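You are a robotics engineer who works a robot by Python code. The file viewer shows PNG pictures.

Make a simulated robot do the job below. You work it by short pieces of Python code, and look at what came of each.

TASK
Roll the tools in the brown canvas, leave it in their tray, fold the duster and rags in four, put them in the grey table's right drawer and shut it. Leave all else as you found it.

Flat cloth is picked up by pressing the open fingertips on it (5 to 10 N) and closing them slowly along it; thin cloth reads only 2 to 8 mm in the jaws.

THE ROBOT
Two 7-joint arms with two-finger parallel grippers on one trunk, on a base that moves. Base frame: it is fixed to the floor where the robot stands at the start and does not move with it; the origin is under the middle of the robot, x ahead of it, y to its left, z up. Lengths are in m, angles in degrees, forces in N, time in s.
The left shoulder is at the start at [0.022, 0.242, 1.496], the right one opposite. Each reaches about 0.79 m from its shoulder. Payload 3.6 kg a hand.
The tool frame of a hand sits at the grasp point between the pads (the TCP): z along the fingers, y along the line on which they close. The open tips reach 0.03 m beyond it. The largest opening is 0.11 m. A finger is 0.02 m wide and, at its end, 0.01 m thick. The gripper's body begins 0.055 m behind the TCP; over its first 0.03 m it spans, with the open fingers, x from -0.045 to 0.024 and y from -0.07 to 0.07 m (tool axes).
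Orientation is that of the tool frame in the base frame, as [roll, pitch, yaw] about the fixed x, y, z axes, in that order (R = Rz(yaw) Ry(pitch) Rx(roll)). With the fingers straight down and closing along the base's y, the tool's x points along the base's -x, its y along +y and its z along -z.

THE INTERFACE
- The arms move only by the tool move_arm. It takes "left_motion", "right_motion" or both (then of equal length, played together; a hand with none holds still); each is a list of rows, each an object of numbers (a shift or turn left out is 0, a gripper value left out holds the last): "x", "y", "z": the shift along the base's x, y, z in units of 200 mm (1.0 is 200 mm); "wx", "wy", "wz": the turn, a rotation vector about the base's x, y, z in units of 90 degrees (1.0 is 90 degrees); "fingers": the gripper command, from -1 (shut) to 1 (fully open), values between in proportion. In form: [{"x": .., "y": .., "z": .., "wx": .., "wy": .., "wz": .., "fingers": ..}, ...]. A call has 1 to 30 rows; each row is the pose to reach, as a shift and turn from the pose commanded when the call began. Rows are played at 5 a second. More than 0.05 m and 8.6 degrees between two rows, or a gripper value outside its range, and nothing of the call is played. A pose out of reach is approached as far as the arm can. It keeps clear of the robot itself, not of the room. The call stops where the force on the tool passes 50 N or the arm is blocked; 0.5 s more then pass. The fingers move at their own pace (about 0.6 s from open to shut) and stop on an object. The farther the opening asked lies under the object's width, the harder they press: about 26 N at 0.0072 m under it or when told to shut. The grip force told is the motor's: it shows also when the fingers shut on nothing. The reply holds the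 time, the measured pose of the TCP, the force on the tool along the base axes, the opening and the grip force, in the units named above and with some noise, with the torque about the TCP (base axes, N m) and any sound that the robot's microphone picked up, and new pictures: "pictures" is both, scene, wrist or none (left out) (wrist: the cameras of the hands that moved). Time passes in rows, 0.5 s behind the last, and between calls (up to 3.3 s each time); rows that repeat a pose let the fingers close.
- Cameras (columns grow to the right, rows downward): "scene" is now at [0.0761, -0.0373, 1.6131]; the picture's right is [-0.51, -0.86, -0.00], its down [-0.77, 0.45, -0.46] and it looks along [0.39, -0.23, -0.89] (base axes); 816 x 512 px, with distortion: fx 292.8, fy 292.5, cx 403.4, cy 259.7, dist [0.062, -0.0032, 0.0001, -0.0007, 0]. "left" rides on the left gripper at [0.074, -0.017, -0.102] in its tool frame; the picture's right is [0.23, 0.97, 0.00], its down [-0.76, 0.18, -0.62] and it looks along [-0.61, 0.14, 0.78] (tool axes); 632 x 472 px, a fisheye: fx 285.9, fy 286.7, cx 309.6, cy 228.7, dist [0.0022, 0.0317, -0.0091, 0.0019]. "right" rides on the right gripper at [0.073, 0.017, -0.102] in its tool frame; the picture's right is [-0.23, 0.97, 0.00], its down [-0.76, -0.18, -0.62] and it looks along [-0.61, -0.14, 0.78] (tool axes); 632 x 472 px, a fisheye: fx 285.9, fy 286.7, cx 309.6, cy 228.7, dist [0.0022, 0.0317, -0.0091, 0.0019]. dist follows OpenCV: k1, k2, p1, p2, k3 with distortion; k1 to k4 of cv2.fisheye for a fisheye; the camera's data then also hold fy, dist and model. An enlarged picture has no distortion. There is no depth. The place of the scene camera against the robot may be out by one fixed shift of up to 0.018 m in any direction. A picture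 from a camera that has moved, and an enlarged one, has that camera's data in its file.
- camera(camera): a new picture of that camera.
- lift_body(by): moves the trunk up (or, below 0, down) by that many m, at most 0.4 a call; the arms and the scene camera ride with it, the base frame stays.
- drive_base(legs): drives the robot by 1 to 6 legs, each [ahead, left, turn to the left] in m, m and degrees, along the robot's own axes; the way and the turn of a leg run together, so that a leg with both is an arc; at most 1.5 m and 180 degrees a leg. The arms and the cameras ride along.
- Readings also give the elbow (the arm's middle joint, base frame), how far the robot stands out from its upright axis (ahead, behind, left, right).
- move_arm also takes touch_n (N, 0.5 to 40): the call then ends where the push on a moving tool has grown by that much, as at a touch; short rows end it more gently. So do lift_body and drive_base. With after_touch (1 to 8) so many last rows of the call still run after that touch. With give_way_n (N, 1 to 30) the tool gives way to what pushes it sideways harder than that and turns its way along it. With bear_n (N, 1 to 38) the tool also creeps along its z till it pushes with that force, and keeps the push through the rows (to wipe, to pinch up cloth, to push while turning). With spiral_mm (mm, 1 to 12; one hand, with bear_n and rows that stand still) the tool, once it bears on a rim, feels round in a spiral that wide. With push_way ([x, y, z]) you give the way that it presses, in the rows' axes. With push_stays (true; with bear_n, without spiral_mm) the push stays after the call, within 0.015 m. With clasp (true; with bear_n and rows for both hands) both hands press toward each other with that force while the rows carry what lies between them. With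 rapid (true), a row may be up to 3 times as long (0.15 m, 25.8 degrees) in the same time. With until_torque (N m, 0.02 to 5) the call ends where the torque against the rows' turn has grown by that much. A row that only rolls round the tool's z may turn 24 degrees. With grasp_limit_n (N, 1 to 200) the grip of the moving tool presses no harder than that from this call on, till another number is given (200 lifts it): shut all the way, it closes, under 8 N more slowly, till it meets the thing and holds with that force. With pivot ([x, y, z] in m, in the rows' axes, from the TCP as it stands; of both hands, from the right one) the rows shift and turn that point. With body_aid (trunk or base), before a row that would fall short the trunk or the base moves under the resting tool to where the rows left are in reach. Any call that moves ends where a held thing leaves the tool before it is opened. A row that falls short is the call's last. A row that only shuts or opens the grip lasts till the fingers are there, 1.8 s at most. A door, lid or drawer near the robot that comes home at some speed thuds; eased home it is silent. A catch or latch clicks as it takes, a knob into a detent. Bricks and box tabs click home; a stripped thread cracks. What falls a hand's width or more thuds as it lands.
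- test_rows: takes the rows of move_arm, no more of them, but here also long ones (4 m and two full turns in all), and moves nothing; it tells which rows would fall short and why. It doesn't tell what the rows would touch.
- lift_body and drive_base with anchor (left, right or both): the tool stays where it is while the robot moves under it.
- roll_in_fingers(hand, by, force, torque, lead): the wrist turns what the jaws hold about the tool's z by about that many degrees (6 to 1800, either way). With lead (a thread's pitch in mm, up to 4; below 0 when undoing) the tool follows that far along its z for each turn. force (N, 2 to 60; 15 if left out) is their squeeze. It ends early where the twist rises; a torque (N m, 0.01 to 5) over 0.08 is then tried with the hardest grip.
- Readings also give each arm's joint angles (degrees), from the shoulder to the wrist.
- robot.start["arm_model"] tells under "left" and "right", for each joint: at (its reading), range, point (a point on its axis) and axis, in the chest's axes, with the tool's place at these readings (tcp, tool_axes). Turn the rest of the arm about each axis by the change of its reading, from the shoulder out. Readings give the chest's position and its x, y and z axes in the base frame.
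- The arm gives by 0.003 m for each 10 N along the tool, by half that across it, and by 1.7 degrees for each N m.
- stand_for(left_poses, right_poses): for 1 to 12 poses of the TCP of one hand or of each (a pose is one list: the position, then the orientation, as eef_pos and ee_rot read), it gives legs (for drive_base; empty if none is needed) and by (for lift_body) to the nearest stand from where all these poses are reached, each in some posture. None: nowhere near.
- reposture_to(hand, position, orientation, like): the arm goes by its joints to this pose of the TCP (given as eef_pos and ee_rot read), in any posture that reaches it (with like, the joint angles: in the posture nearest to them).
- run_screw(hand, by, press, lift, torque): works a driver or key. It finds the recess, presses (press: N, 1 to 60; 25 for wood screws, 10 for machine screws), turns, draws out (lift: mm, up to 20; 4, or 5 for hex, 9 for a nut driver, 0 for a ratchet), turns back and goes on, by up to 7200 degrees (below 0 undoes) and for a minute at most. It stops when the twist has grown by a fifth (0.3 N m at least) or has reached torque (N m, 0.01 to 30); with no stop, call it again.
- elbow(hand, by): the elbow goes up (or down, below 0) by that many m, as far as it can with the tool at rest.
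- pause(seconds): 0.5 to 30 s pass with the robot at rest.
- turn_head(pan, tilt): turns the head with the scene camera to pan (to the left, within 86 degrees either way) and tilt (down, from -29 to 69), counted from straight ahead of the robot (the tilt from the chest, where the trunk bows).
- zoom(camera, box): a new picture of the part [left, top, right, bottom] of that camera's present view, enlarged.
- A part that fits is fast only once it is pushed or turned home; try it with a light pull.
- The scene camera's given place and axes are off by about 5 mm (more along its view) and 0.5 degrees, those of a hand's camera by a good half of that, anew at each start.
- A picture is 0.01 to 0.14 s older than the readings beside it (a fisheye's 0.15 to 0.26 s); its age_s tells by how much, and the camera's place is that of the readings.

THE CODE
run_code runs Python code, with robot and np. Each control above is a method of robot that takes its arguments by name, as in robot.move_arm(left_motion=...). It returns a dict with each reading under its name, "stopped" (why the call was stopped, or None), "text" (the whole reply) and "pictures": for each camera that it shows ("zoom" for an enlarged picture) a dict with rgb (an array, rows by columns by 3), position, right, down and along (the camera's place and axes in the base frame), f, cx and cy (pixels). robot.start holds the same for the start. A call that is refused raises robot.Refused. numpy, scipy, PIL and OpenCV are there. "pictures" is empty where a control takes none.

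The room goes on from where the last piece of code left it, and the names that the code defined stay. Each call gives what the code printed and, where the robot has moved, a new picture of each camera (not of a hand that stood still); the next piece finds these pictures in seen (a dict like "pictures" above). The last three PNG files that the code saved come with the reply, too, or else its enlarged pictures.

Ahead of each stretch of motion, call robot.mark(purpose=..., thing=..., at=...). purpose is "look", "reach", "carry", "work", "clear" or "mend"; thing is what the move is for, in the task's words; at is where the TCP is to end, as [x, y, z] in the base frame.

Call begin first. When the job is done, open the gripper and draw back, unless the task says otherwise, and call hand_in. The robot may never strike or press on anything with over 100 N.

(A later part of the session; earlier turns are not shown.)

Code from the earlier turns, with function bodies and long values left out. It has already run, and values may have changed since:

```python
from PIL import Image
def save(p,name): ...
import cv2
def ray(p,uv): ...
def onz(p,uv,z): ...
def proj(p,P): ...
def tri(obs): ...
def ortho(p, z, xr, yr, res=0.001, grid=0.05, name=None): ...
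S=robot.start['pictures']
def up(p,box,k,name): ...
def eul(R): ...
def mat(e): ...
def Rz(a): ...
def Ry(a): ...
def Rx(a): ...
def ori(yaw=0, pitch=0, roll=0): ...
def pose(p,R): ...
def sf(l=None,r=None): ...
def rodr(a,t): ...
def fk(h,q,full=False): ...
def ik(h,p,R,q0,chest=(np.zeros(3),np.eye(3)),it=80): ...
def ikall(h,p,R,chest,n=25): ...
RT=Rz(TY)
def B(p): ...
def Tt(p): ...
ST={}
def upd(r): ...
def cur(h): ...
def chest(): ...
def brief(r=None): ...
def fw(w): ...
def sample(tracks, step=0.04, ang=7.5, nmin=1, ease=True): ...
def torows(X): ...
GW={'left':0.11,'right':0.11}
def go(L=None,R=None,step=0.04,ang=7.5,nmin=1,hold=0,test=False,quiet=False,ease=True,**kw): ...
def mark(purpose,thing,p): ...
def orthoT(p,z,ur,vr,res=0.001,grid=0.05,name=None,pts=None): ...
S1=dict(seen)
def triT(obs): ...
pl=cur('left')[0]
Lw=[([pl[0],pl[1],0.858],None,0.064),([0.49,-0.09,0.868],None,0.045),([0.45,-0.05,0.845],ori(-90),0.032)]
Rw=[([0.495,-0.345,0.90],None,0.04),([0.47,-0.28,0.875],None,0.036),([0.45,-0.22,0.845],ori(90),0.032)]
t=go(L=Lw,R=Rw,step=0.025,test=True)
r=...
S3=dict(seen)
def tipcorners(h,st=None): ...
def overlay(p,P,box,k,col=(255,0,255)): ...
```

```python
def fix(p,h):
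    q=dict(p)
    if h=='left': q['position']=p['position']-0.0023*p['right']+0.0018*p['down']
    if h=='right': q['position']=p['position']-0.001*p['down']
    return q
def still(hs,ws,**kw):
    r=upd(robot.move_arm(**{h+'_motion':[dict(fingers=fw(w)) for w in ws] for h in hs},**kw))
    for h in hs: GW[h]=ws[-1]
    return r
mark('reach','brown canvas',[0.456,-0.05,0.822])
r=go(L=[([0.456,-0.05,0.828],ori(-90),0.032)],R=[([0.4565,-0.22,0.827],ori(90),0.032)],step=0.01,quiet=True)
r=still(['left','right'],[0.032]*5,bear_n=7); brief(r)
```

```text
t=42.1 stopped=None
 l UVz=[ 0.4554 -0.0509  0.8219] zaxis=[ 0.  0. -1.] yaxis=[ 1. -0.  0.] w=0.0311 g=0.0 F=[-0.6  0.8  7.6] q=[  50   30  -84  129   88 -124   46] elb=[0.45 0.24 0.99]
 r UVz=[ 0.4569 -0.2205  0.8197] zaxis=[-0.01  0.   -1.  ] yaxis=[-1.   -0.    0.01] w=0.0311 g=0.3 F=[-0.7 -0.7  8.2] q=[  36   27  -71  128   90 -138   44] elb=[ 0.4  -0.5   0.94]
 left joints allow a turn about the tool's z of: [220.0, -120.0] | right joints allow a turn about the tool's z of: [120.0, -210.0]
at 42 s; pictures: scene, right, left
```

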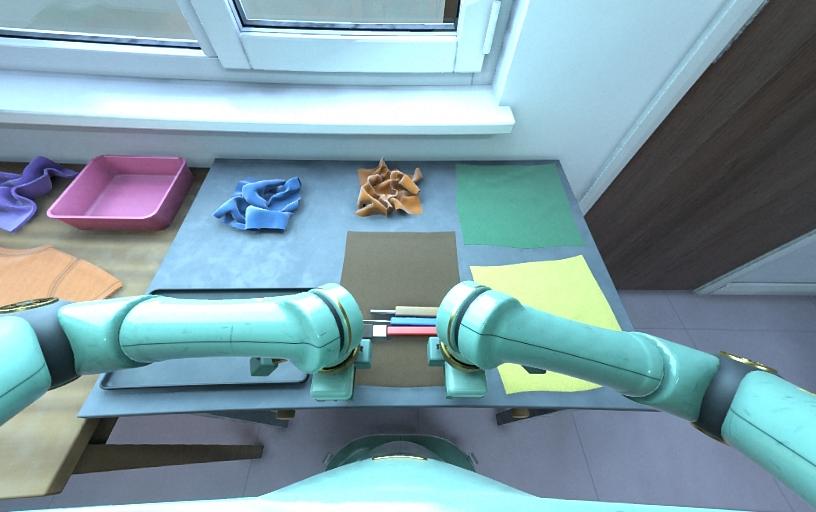

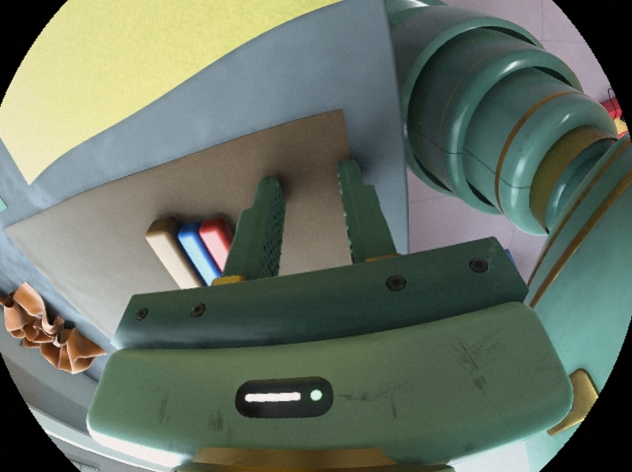

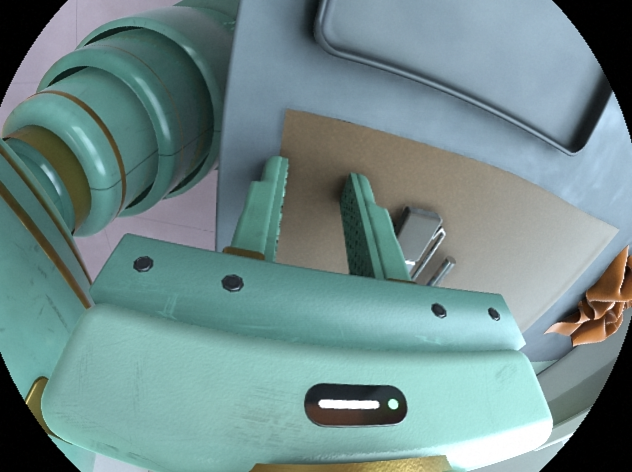

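```python
mark('work','brown canvas',[0.456,-0.05,0.822])
r=still(['left','right'],[0.024,0.016,0.008,0.0],bear_n=7); brief(r)
def tips(hs=('left','right'),name='a.png',k=3):
    ims=[]
    for h in hs:
        p=robot.camera(camera=h)['pictures'][h]
        ims.append(np.array(Image.fromarray(p['rgb']).crop((215,80,415,270)).resize((200*k,190*k),Image.BICUBIC)))
    Image.fromarray(np.hstack(ims)).save(name)
tips()
```

```text
t=48.5 stopped=None
 l UVz=[ 0.4551 -0.0509  0.8219] zaxis=[ 0.01 -0.   -1.  ] yaxis=[ 1.   -0.01  0.01] w=0.0078 g=3.3 F=[-0.5 -1.5  6.6] q=[  50   30  -84  129   88 -124   46] elb=[0.45 0.24 0.98]
 r UVz=[ 0.457  -0.2201  0.8198] zaxis=[ 0.  0. -1.] yaxis=[-1.  0. -0.] w=0.0019 g=22.5 F=[ 0.9 -0.   6.5] q=[  36   27  -71  128   90 -138   45] elb=[ 0.4  -0.5   0.94]
 left joints allow a turn about the tool's z of: [220.0, -120.0] | right joints allow a turn about the tool's z of: [120.0, -210.0]
at 49 s; pictures: scene, right, left, a.png
```

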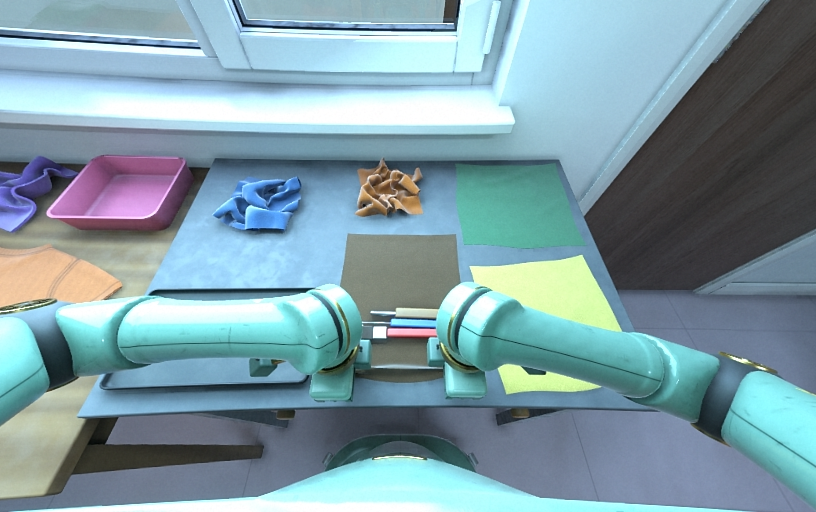

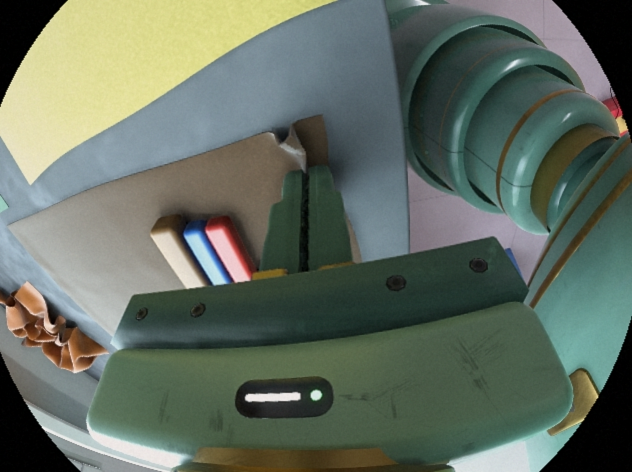

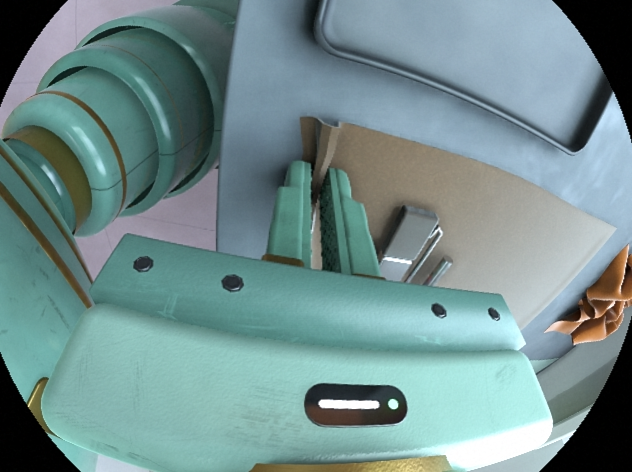

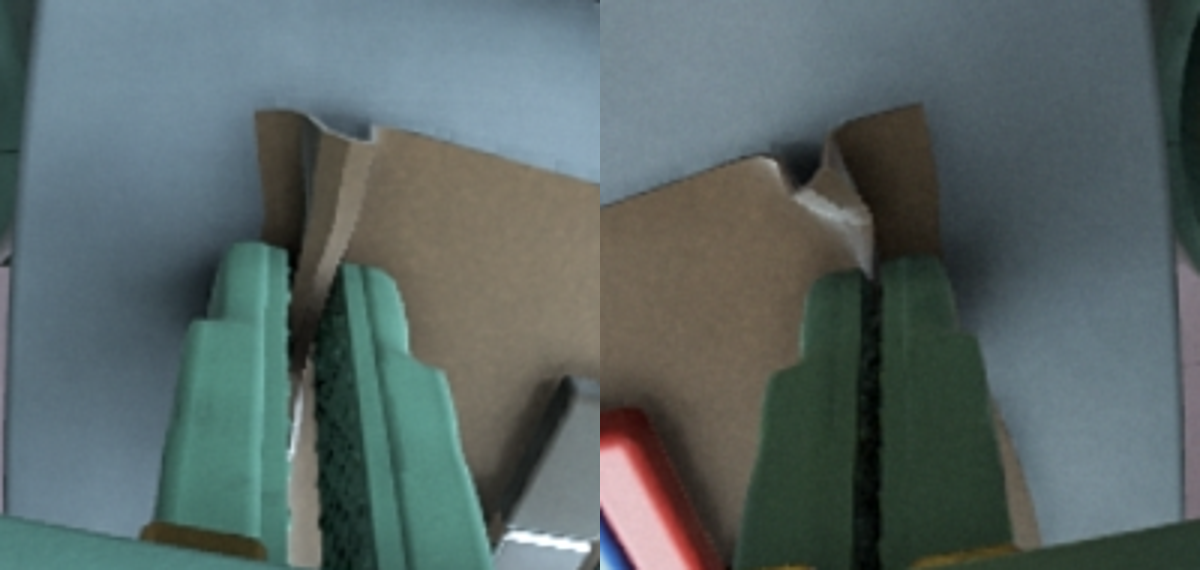

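```python
def tp(tip,R,w=None):
    return (np.array(tip,float)-0.03*(RT.T@R)[:,2],R,w)
r=upd(robot.pause(seconds=0.5)) if ST['left_gripper_force']<10 else r
brief()
path=[(0.460,0.806,3),(0.473,0.824,10),(0.497,0.836,20),(0.520,0.833,29),(0.532,0.822,35)]
Lw=[tp([u,-0.051,z],ori(-90,a)) for u,z,a in path]; Rw=[tp([u+0.001,-0.22,z-0.002],ori(90,a)) for u,z,a in path]
t=go(L=Lw,R=Rw,step=0.015,ang=4,test=True)
if 'every row' in t['text'] and ST['left_gripper_force']>10:
    mark('work','brown canvas',Lw[-1][0])
    r=go(L=Lw,R=Rw,step=0.015,ang=4)
    tips()
```

```text
t=49.0 stopped=None
 l UVz=[ 0.4551 -0.0509  0.8219] zaxis=[ 0.01 -0.   -1.  ] yaxis=[ 1.   -0.01  0.01] w=0.0078 g=3.1 F=[-0.3 -1.5  6.5] q=[  50   30  -84  129   88 -124   46] elb=[0.45 0.24 0.98]
 r UVz=[ 0.457  -0.2201  0.8198] zaxis=[ 0.  0. -1.] yaxis=[-1.  0. -0.] w=0.0019 g=22.0 F=[ 1.  -0.   6.7] q=[  36   27  -71  128   90 -138   45] elb=[ 0.4  -0.5   0.94]
11 rows: every row is in reach
at 49 s; pictures: scene
```

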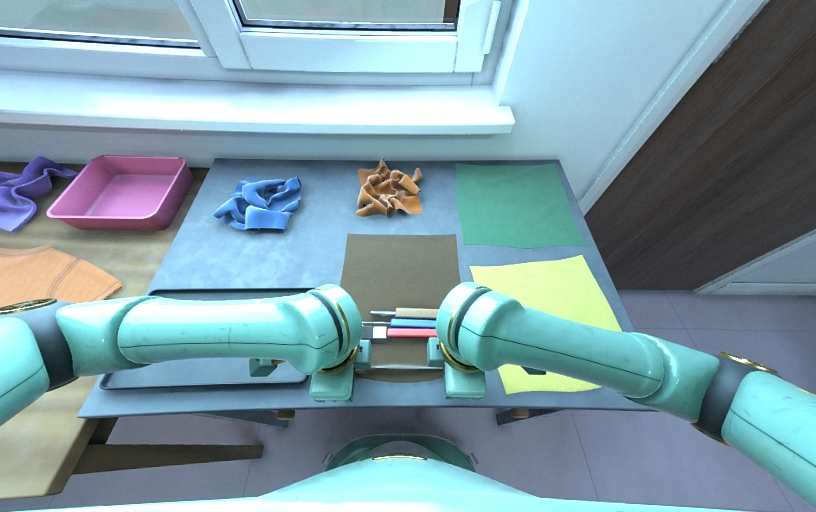

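```python
mark('work','brown canvas',[0.455,-0.051,0.822])
r=still(['left'],[0.0],grasp_limit_n=200); brief(r)
```

```text
t=49.3 stopped=None
 l UVz=[ 0.4551 -0.0509  0.8219] zaxis=[ 0.01 -0.   -1.  ] yaxis=[ 1.   -0.01  0.01] w=0.0078 g=3.2 F=[-0.4 -1.5  6.6] q=[  50   30  -84  129   88 -124   46] elb=[0.45 0.24 0.98]
 r UVz=[ 0.457  -0.2201  0.8198] zaxis=[ 0.  0. -1.] yaxis=[-1.  0. -0.] w=0.0019 g=22.0 F=[ 0.9 -0.1  6.6] q=[  36   27  -71  128   90 -138   45] elb=[ 0.4  -0.5   0.94]
 left joints allow a turn about the tool's z of: [220.0, -120.0]
at 49 s; pictures: scene
```

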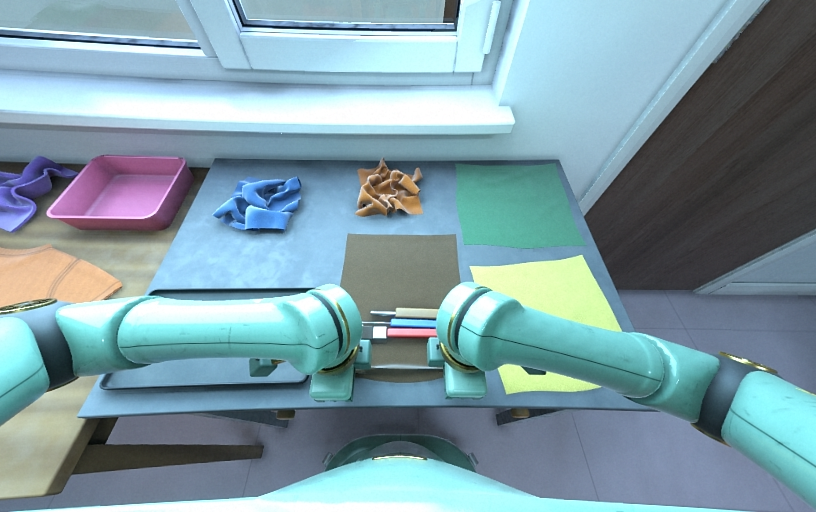

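```python
mark('mend','brown canvas',[0.455,-0.051,0.822])
r=still(['left'],[0.013,0.0]); brief(r)
tips()
```

```text
t=55.8 stopped=None
 l UVz=[ 0.4556 -0.051   0.8221] zaxis=[ 0.01 -0.   -1.  ] yaxis=[ 1.   -0.01  0.01] w=0.0070 g=9.5 F=[-0.3 -0.2  0.9] q=[  50   30  -84  129   88 -124   46] elb=[0.45 0.24 0.98]
 r UVz=[ 0.457  -0.2201  0.8198] zaxis=[ 0.  0. -1.] yaxis=[-1.  0.  0.] w=0.0019 g=22.4 F=[ 0.6 -0.3  6.9] q=[  36   27  -71  128   90 -138   45] elb=[ 0.4  -0.5   0.94]
 left joints allow a turn about the tool's z of: [220.0, -120.0]
at 56 s; pictures: scene, a.png
```

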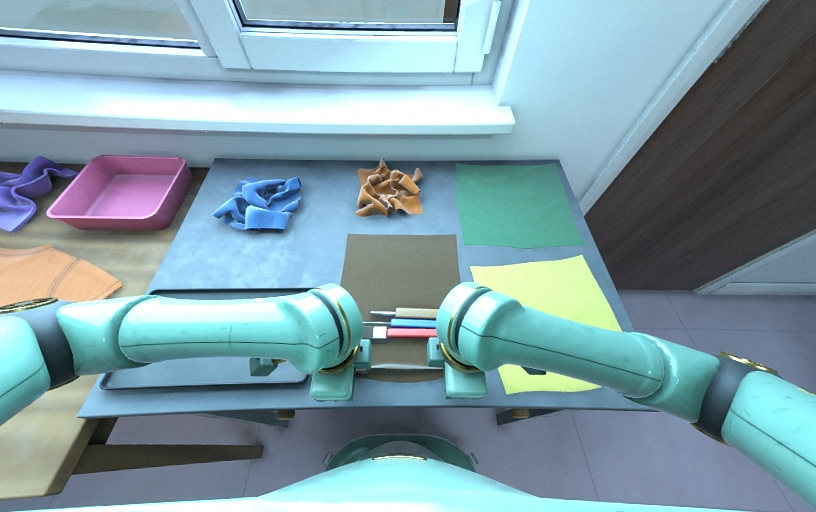

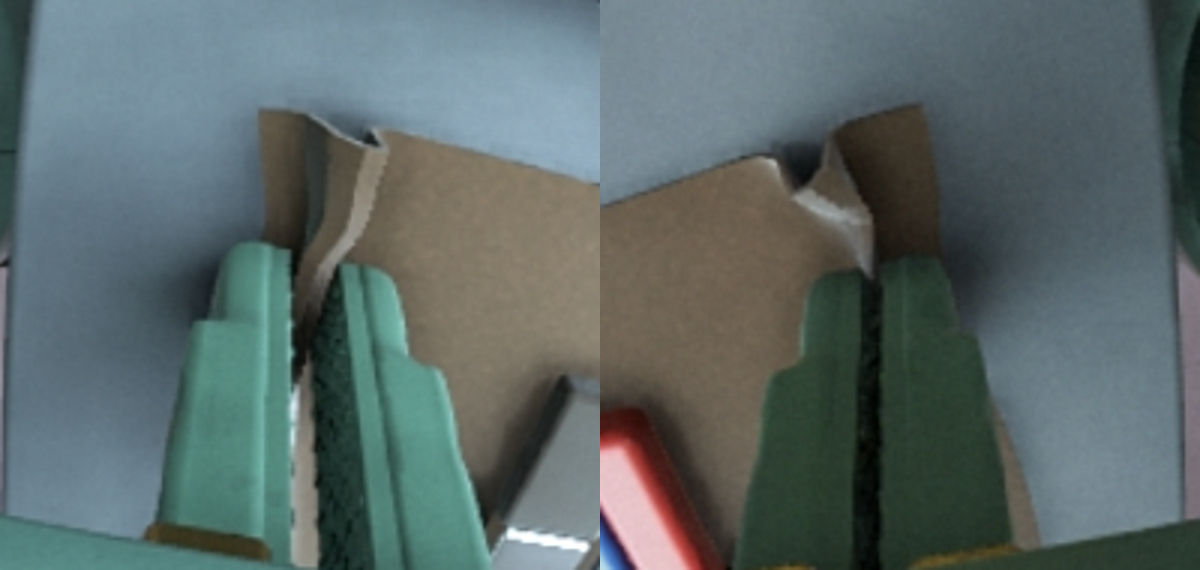

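```python
mark('work','brown canvas',Lw[-1][0])
r=go(L=Lw,R=Rw,step=0.015,ang=4)
tips()
```

```text
t=58.4 stopped=None
 l UVz=[ 0.5497 -0.0509  0.8439] zaxis=[-0.57  0.   -0.82] yaxis=[ 0.82  0.   -0.57] w=0.0070 g=9.1 F=[-0.   0.3  0.2] q=[  64   22  -78   88  136 -127   22] elb=[0.51 0.2  1.03]
 r UVz=[ 0.5497 -0.2199  0.8419] zaxis=[-0.57 -0.   -0.82] yaxis=[-0.82 -0.    0.57] w=0.0019 g=22.2 F=[ 0.8 -0.3 -0.5] q=[  58   20  -70   87  137 -138   28] elb=[ 0.49 -0.46  1.01]
 left joints allow a turn about the tool's z of: [220.0, -190.0] | right joints allow a turn about the tool's z of: [190.0, -220.0]
at 58 s; pictures: scene, right, left, a.png
```

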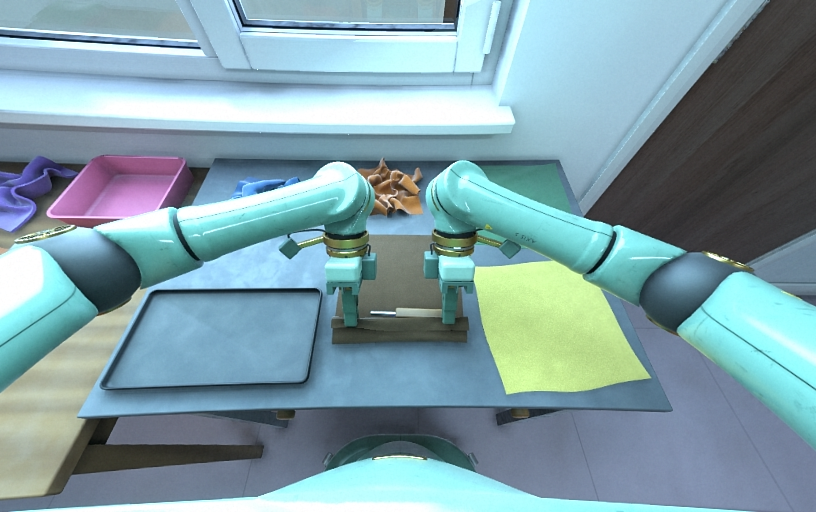

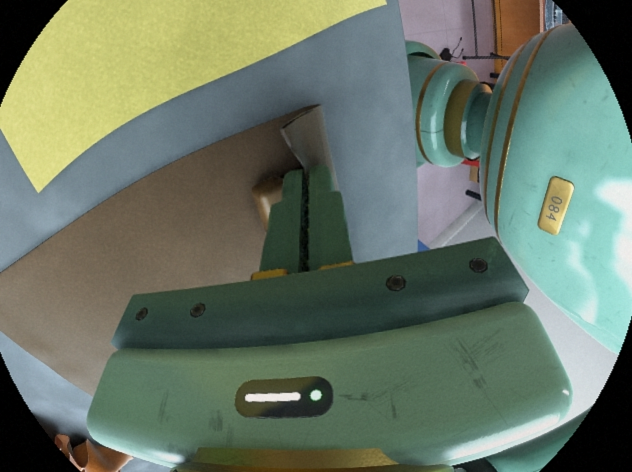

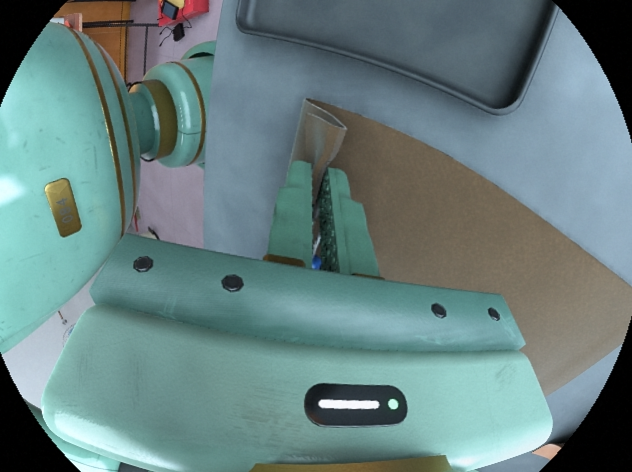

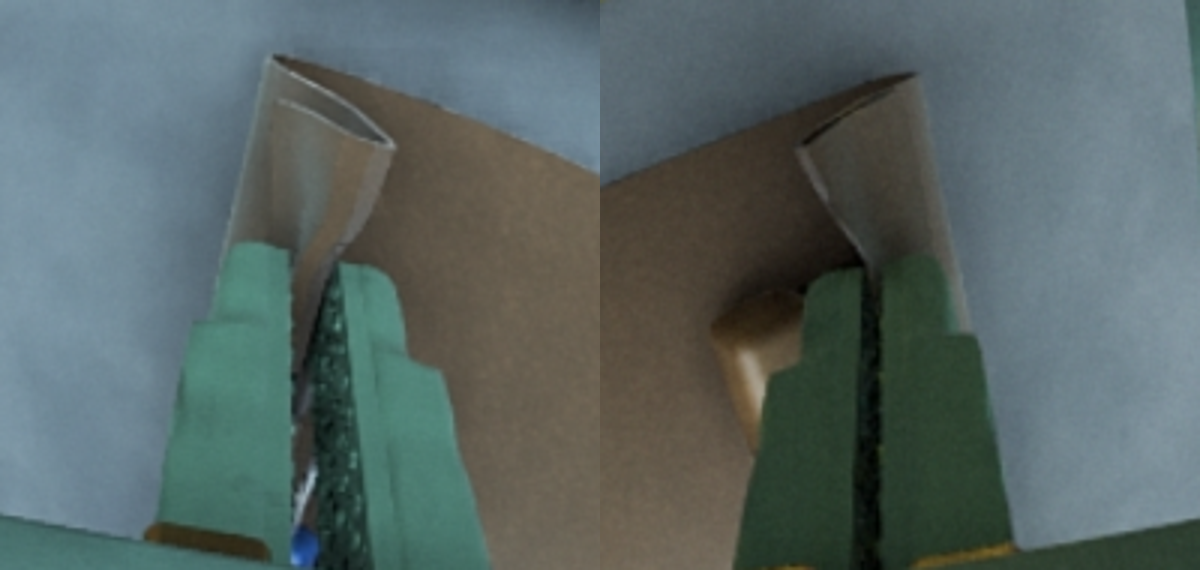

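```python
a=robot.zoom(camera='scene',box=[315,275,485,365])['pictures']['zoom']
orthoT(a,0.80,(0.44,0.62),(-0.29,0.02),0.0004,grid=0.02,name='b.png');save(a,'a.png')
```

```text
at 58 s; pictures: b.png, a.png
```

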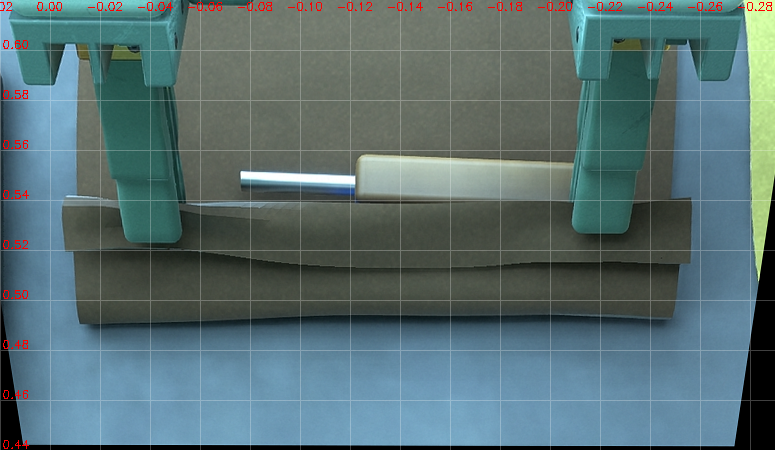

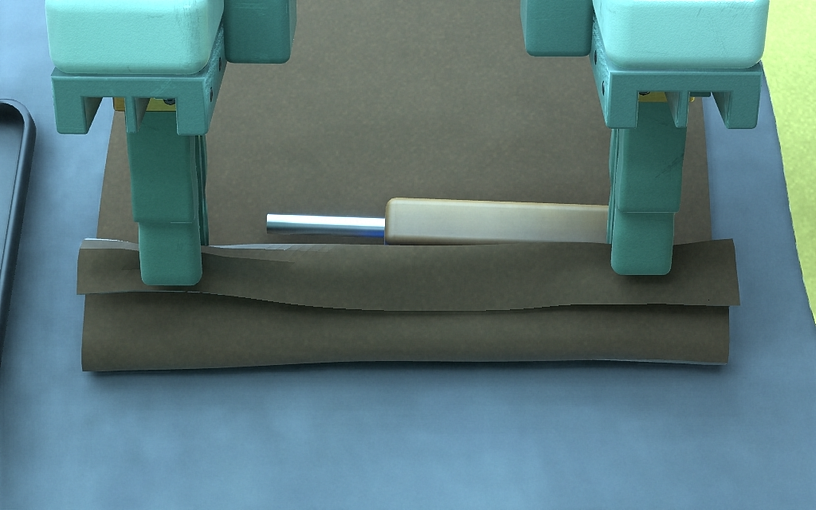

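```python
mark('clear','brown canvas',[0.60,-0.051,0.89])
path=[(0.531,0.826,35,0.014),(0.533,0.832,35,0.028),(0.552,0.846,30,0.032),(0.59,0.862,20,0.032)]
Lw=[tp([u,-0.051,z],ori(-90,a),w) for u,z,a,w in path]; Rw=[tp([u+0.001,-0.22,z-0.002],ori(90,a),w) for u,z,a,w in path]
r=go(L=Lw,R=Rw,step=0.012,ang=5)
a=robot.zoom(camera='scene',box=[315,275,485,365])['pictures']['zoom']
```

```text
t=60.5 stopped=None
 l UVz=[ 0.6007 -0.0505  0.8895] zaxis=[-0.35 -0.   -0.94] yaxis=[ 0.94  0.   -0.35] w=0.0314 g=0.1 F=[-0.3  0.2  0.1] q=[  70   23  -75   93  129 -128   24] elb=[0.52 0.2  1.06]
 r UVz=[ 0.6019 -0.2205  0.8883] zaxis=[-0.35 -0.   -0.94] yaxis=[-0.94 -0.    0.35] w=0.0314 g=0.1 F=[ 0.4 -0.3 -0.3] q=[  64   21  -68   92  130 -138   29] elb=[ 0.51 -0.46  1.04]
 left joints allow a turn about the tool's z of: [220.0, -200.0] | right joints allow a turn about the tool's z of: [200.0, -220.0]
at 60 s; pictures: scene, right, left, 069_zoom.png
```

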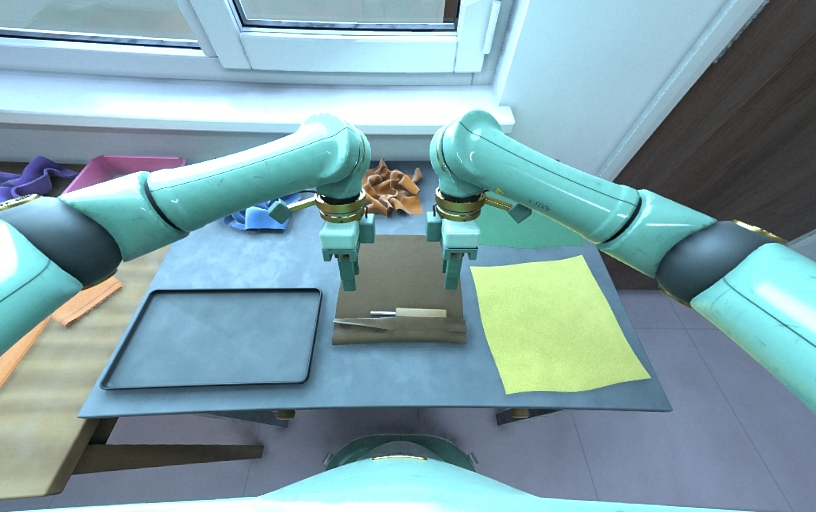

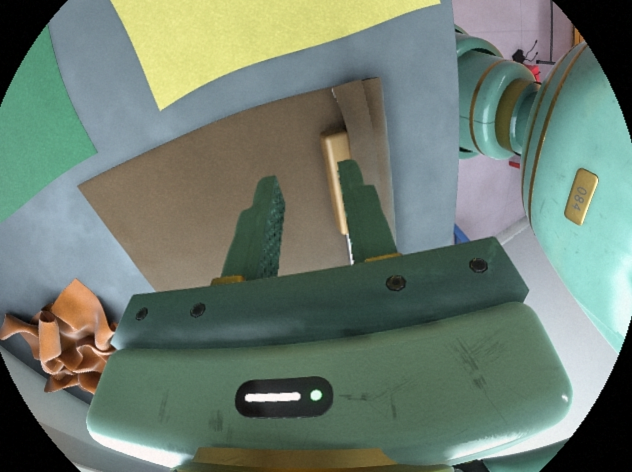

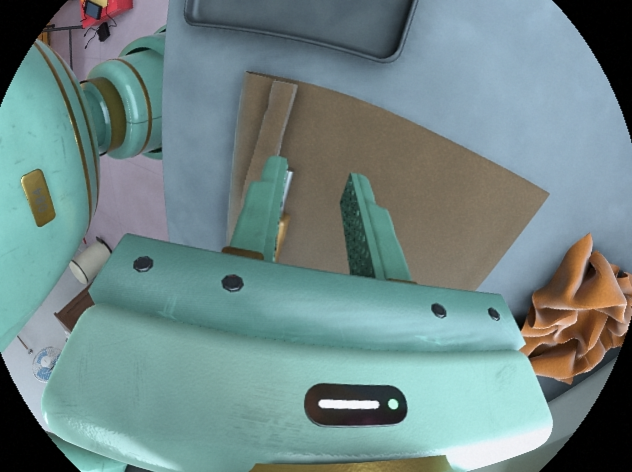

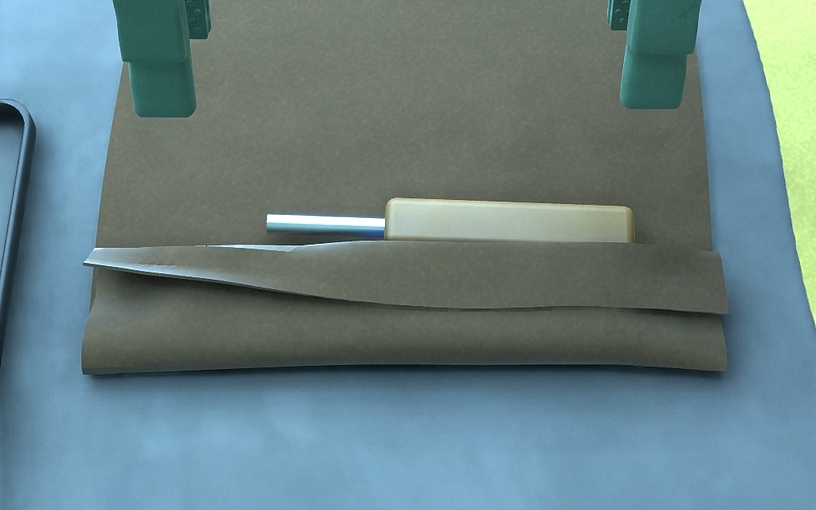

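```python
def padpose(c,R,w,side):
    # c: place of the middle of the tip's inner edge of the finger on the side 'side' (a table direction)
    Rr=RT.T@R; y=Rr[:,1]*np.sign(Rr[:,1]@np.array(side,float))
    return (np.array(c,float)-0.03*Rr[:,2]-y*w/2,R,w)
near=[-1,0,0]
def both(path,vl,vr,dz=-0.002):
    return [padpose([u,vl,z],ori(-90,a),w,near) for u,z,a,w in path],[padpose([u,vr,z+dz],ori(90,a),w,near) for u,z,a,w in path]
Lw,Rw=both([(0.52,0.85,-2,0.055),(0.506,0.828,-8,0.055),(0.506,0.812,-8,0.055)],-0.062,-0.20)
t=go(L=Lw,R=Rw,step=0.02,ang=6,test=True)
if 'every row' in t['text']:
    mark('mend','brown canvas',Lw[-1][0])
    r=go(L=Lw,R=Rw,step=0.02,ang=6)
    tips()
```

```text
7 rows: every row is in reach
t=62.4 stopped=None
 l UVz=[ 0.5283 -0.0623  0.8454] zaxis=[ 0.14 -0.   -0.99] yaxis=[ 0.99 -0.    0.14] w=0.0548 g=0.1 F=[0.  0.  0.2] q=[  56   28  -81  124   87 -123   41] elb=[0.48 0.22 1.  ]
 r UVz=[ 0.528  -0.1999  0.8431] zaxis=[ 0.14  0.   -0.99] yaxis=[-0.99  0.   -0.14] w=0.0548 g=0.0 F=[-0.6  0.   0. ] q=[  47   24  -72  122   87 -134   41] elb=[ 0.45 -0.48  0.97]
 left joints allow a turn about the tool's z of: [210.0, -130.0] | right joints allow a turn about the tool's z of: [130.0, -210.0]
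at 62 s; pictures: scene, right, left, a.png
```

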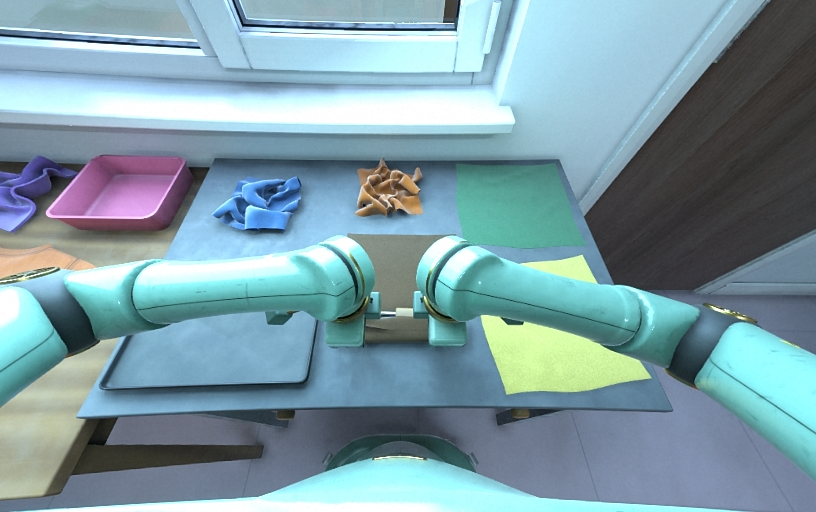

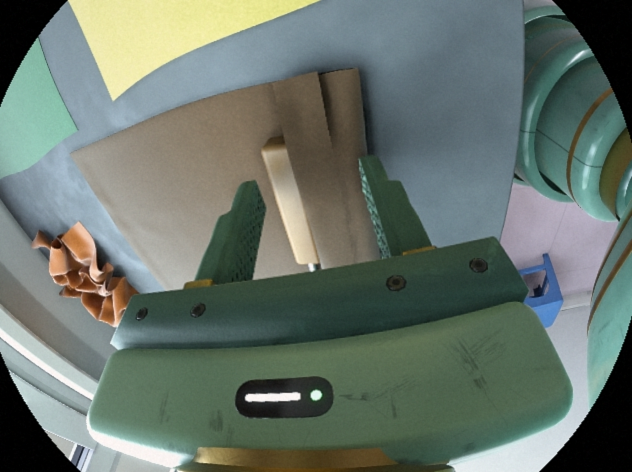

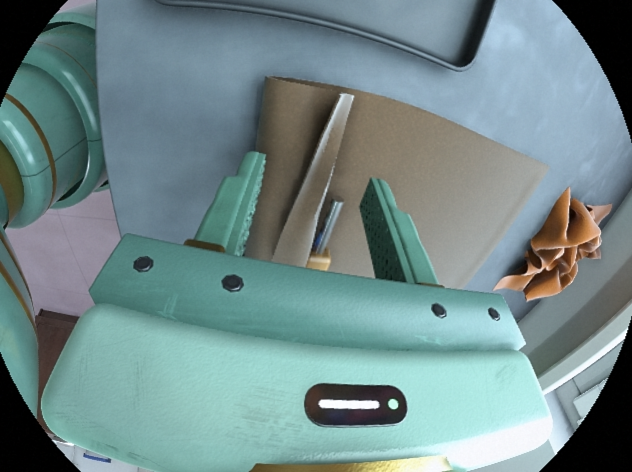

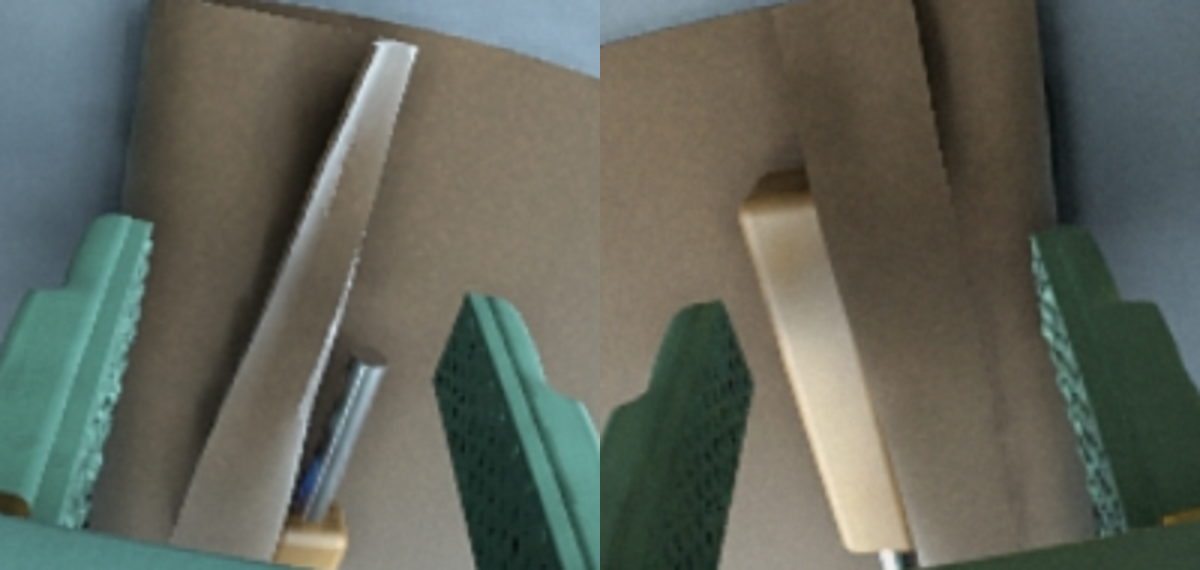

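```python
Lw,_=both([(0.515,0.8105,-8,0.055),(0.53,0.8105,-8,0.055),(0.545,0.812,-8,0.055),(0.562,0.812,-8,0.055),(0.575,0.818,-8,0.055)],-0.062,-0.20)
_,Rw=both([(0.515,0.8085,-8,0.055),(0.53,0.8090,-8,0.055),(0.545,0.8128,-8,0.055),(0.562,0.8128,-8,0.055),(0.575,0.818,-8,0.055)],-0.062,-0.20,dz=0)
mark('mend','brown canvas',Lw[-1][0])
r=go(L=Lw,R=Rw,step=0.008)
a=robot.zoom(camera='scene',box=[315,275,485,365])['pictures']['zoom']
```

```text
t=64.8 stopped=None
 l UVz=[ 0.5986 -0.0623  0.8516] zaxis=[ 0.14 -0.   -0.99] yaxis=[ 0.99 -0.    0.14] w=0.0548 g=0.1 F=[-0.2  0.1  0.1] q=[  59   26  -76  111   88 -118   27] elb=[0.49 0.21 1.02]
 r UVz=[ 0.5989 -0.2001  0.8513] zaxis=[ 0.14  0.   -0.99] yaxis=[-0.99  0.   -0.14] w=0.0548 g=0.1 F=[-0.6 -0.2  0.1] q=[  51   21  -66  110   88 -129   28] elb=[ 0.47 -0.46  0.98]
 left joints allow a turn about the tool's z of: [200.0, -140.0] | right joints allow a turn about the tool's z of: [140.0, -200.0]
at 65 s; pictures: scene, right, left, 077_zoom.png
```

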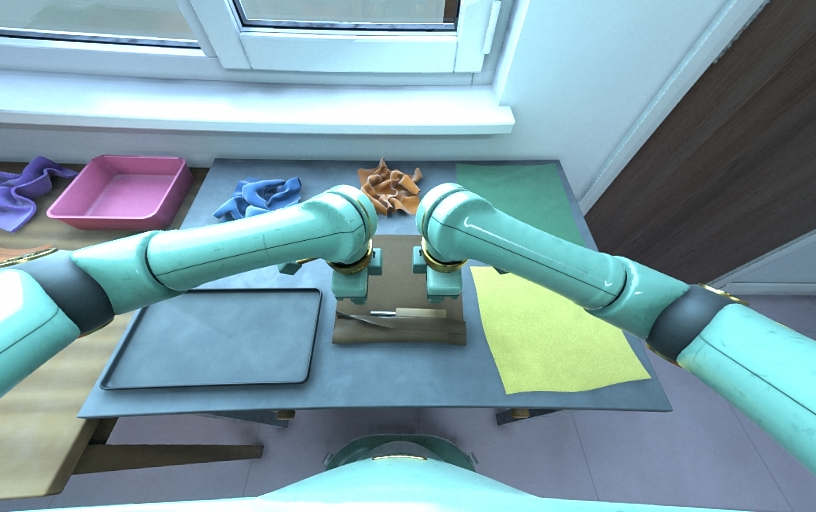

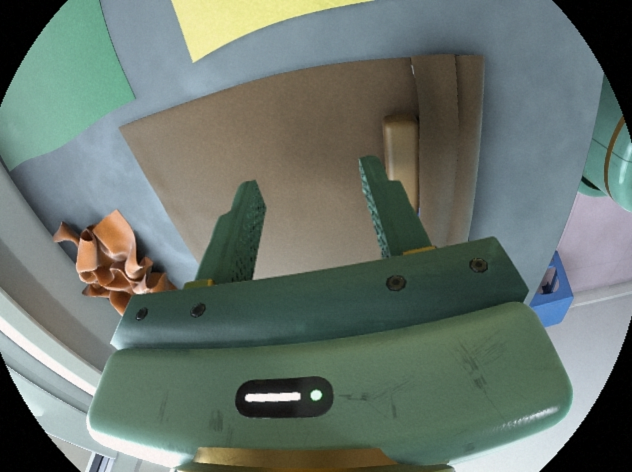

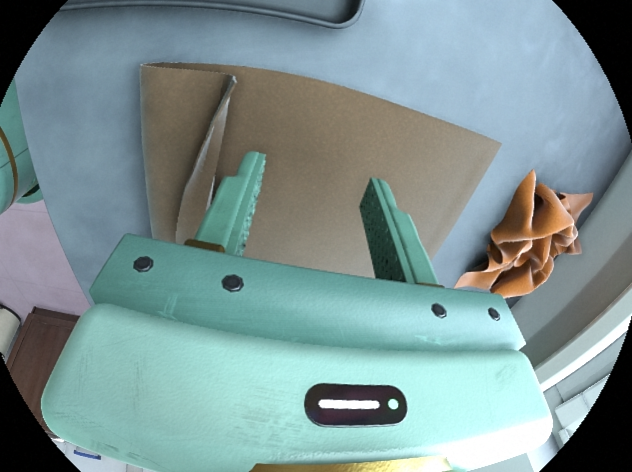

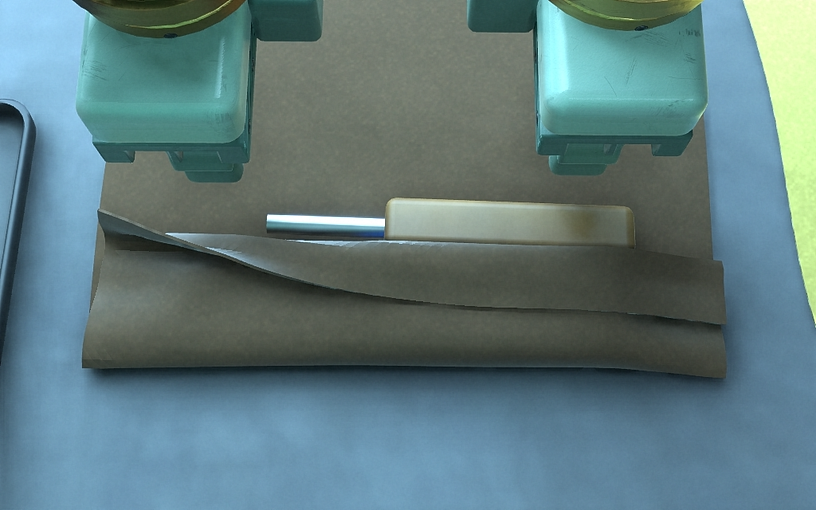

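```python
Lw=[tp([0.575,-0.05,0.842],ori(-90,-2),0.03),tp([0.535,-0.035,0.845],ori(-90,4),0.004),tp([0.519,-0.032,0.832],ori(-90,8),0.004),tp([0.519,-0.034,0.816],ori(-90,8),0.004)]
Rw=[tp([0.61,-0.24,0.84],ori(90,-5),0.04),tp([0.63,-0.31,0.85],ori(90,0),0.03),tp([0.65,-0.37,0.85],ori(90,0),0.03),tp([0.66,-0.39,0.85],ori(90,0),0.03)]
t=go(L=Lw,R=Rw,step=0.025,test=True)
if 'every row' in t['text']:
    mark('mend','brown canvas',Lw[-1][0])
    r=go(L=Lw,R=Rw,step=0.025,quiet=True)
    Lw=[tp([0.531,-0.055,0.816],ori(-90,8)),tp([0.537,-0.09,0.816],ori(-90,8)),tp([0.537,-0.15,0.816],ori(-90,8))]
    mark('mend','brown canvas',Lw[-1][0])
    r=go(L=Lw,step=0.012)
    a=robot.zoom(camera='scene',box=[315,275,485,365])['pictures']['zoom']
```

```text
10 rows: every row is in reach
t=70.1 stopped=None
 l UVz=[ 0.5412 -0.1491  0.8462] zaxis=[-0.14  0.   -0.99] yaxis=[ 0.99 -0.   -0.14] w=0.0052 g=0.1 F=[0.2 0.  0.3] q=[  62   11  -80  100  105 -121   36] elb=[0.51 0.13 1.02]
 r UVz=[ 0.6596 -0.3897  0.8797] zaxis=[ 0.  0. -1.] yaxis=[-1.   -0.01 -0.  ] w=0.0307 g=0.0 F=[-0.3  0.1  0. ] q=[  51   42  -48  103  103 -126   -1] elb=[ 0.44 -0.57  1.03]
 left joints allow a turn about the tool's z of: [220.0, -140.0]
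at 70 s; pictures: scene, right, left, 082_zoom.png
```

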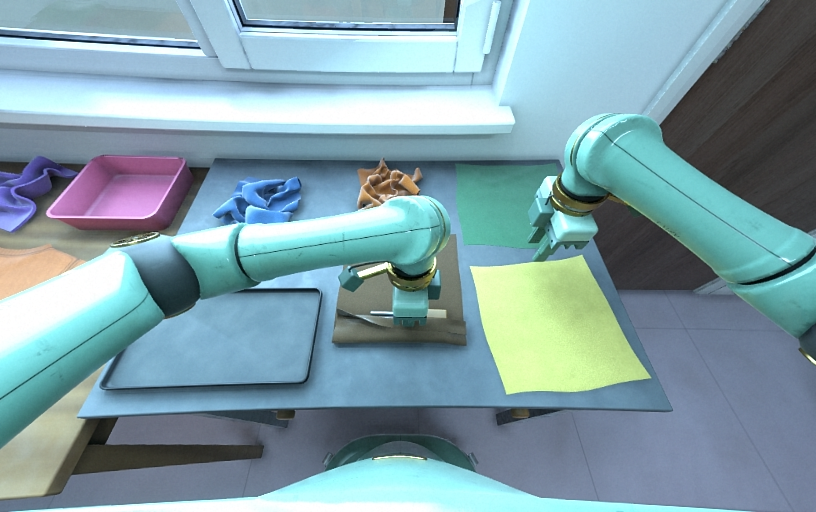

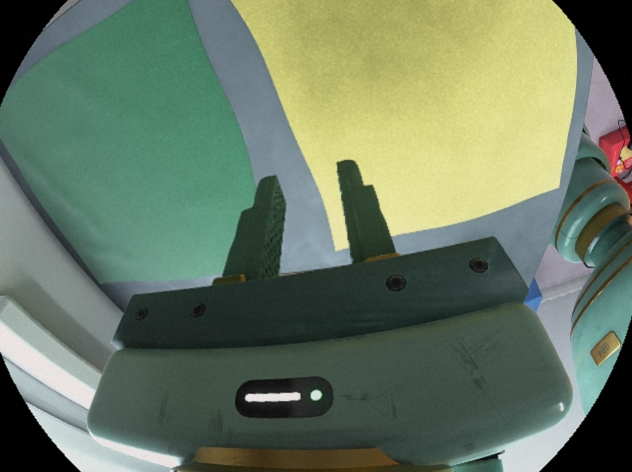

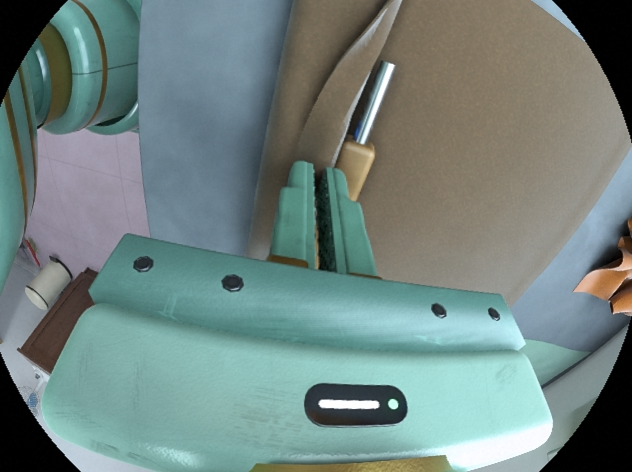

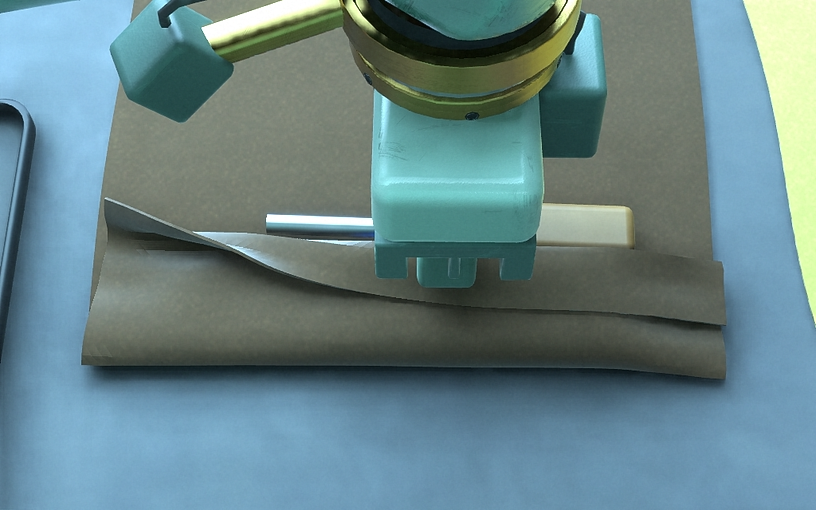

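```python
R5=ori(-90,6)
Lw=[padpose([0.528,-0.158,0.826],R5,0.03,near),padpose([0.521,-0.168,0.823],R5,0.058,near),padpose([0.521,-0.17,0.813],R5,0.058,near)]
mark('mend','brown canvas',Lw[-1][0])
r=go(L=Lw,step=0.012,quiet=True)
r=still(['left'],[0.058]*6,bear_n=2.5); brief(r)
p,R=cur('left'); Rr=RT.T@R; c=p+0.03*Rr[:,2]-Rr[:,1]*ST['left_gripper_width']/2; print('pad corner',c)
tips(('left',))
```

```text
t=73.1 stopped=None
 l UVz=[ 0.5525 -0.1711  0.8349] zaxis=[-0.1   0.   -0.99] yaxis=[ 0.99  0.   -0.1 ] w=0.0577 g=0.1 F=[-0.   0.1  0.2] q=[  60    6  -80   94  100 -121   34] elb=[0.51 0.11 1.01]
 r UVz=[ 0.6596 -0.3898  0.8797] zaxis=[ 0.  0. -1.] yaxis=[-1.   -0.01 -0.  ] w=0.0307 g=0.0 F=[-0.1  0.2  0. ] q=[  51   42  -48  103  103 -126   -1] elb=[ 0.44 -0.57  1.03]
 left joints allow a turn about the tool's z of: [210.0, -140.0]
pad corner [ 0.5208 -0.1711  0.808 ]
at 73 s; pictures: scene, left, a.png
```

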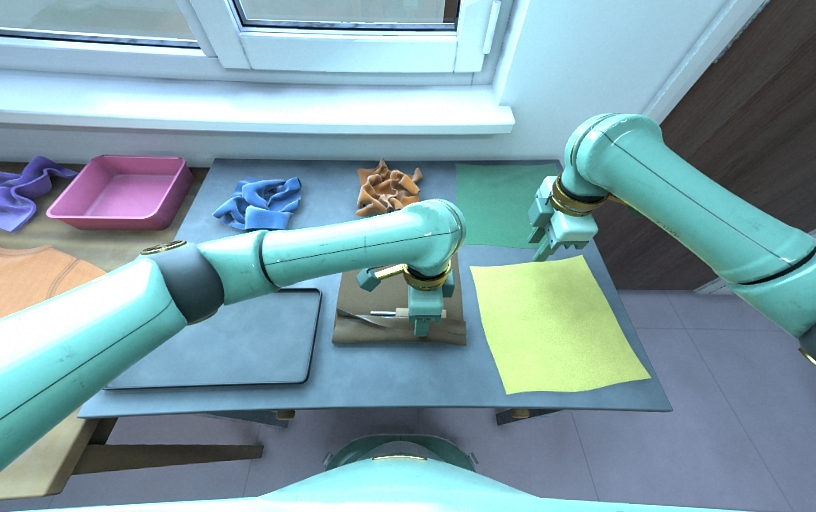

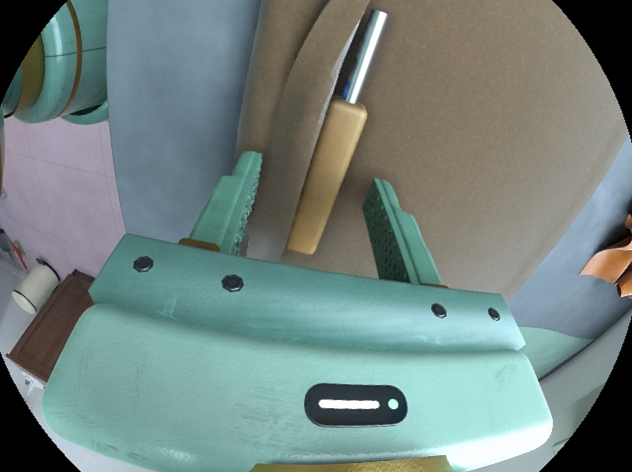

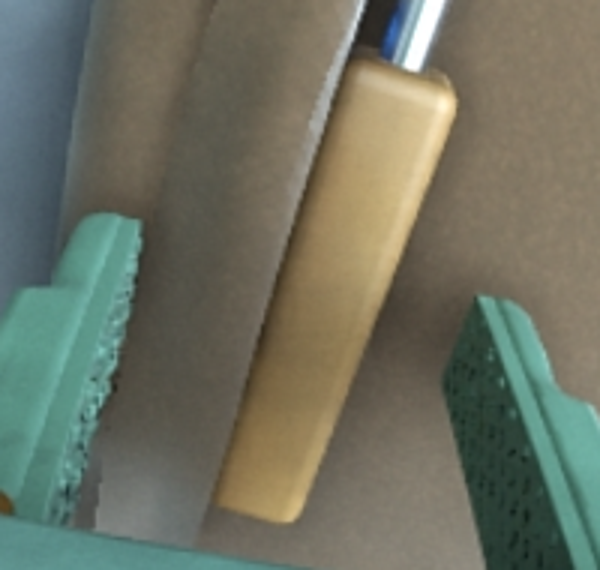

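```python
Lw=[padpose([0.5225,-0.171,0.802],R5,0.058,near)]
mark('mend','brown canvas',Lw[-1][0])
r=go(L=Lw,step=0.001,touch_n=2)
def corner(h,side):
    p,R=cur(h); Rr=RT.T@R; y=Rr[:,1]*np.sign(Rr[:,1]@np.array(side,float)); return p+0.03*Rr[:,2]+y*ST[h+'_gripper_width']/2
print(corner('left',near))
```

```text
t=74.5 stopped=stopped in row 4 (left hand): the force on the tool changed by as much as was asked; the commanded pose now lies on the row's line, as far along as the tool got
 l UVz=[ 0.5526 -0.171   0.8338] zaxis=[-0.1   0.   -0.99] yaxis=[ 0.99  0.   -0.1 ] w=0.0577 g=0.1 F=[0.1 0.1 2. ] q=[  60    6  -80   94  100 -121   34] elb=[0.51 0.11 1.01]
 r UVz=[ 0.6595 -0.3897  0.8797] zaxis=[ 0.  0. -1.] yaxis=[-1.   -0.01 -0.  ] w=0.0307 g=0.1 F=[-0.2  0.1  0. ] q=[  51   42  -48  103  103 -126   -1] elb=[ 0.44 -0.57  1.03]
 left joints allow a turn about the tool's z of: [210.0, -140.0] | stopped in row 4 (left hand): the force on the tool changed by as much as was asked; the commanded pose now lies on the row's line, as far along as the tool got
[ 0.5208 -0.171   0.8069]
at 74 s; pictures: scene
```

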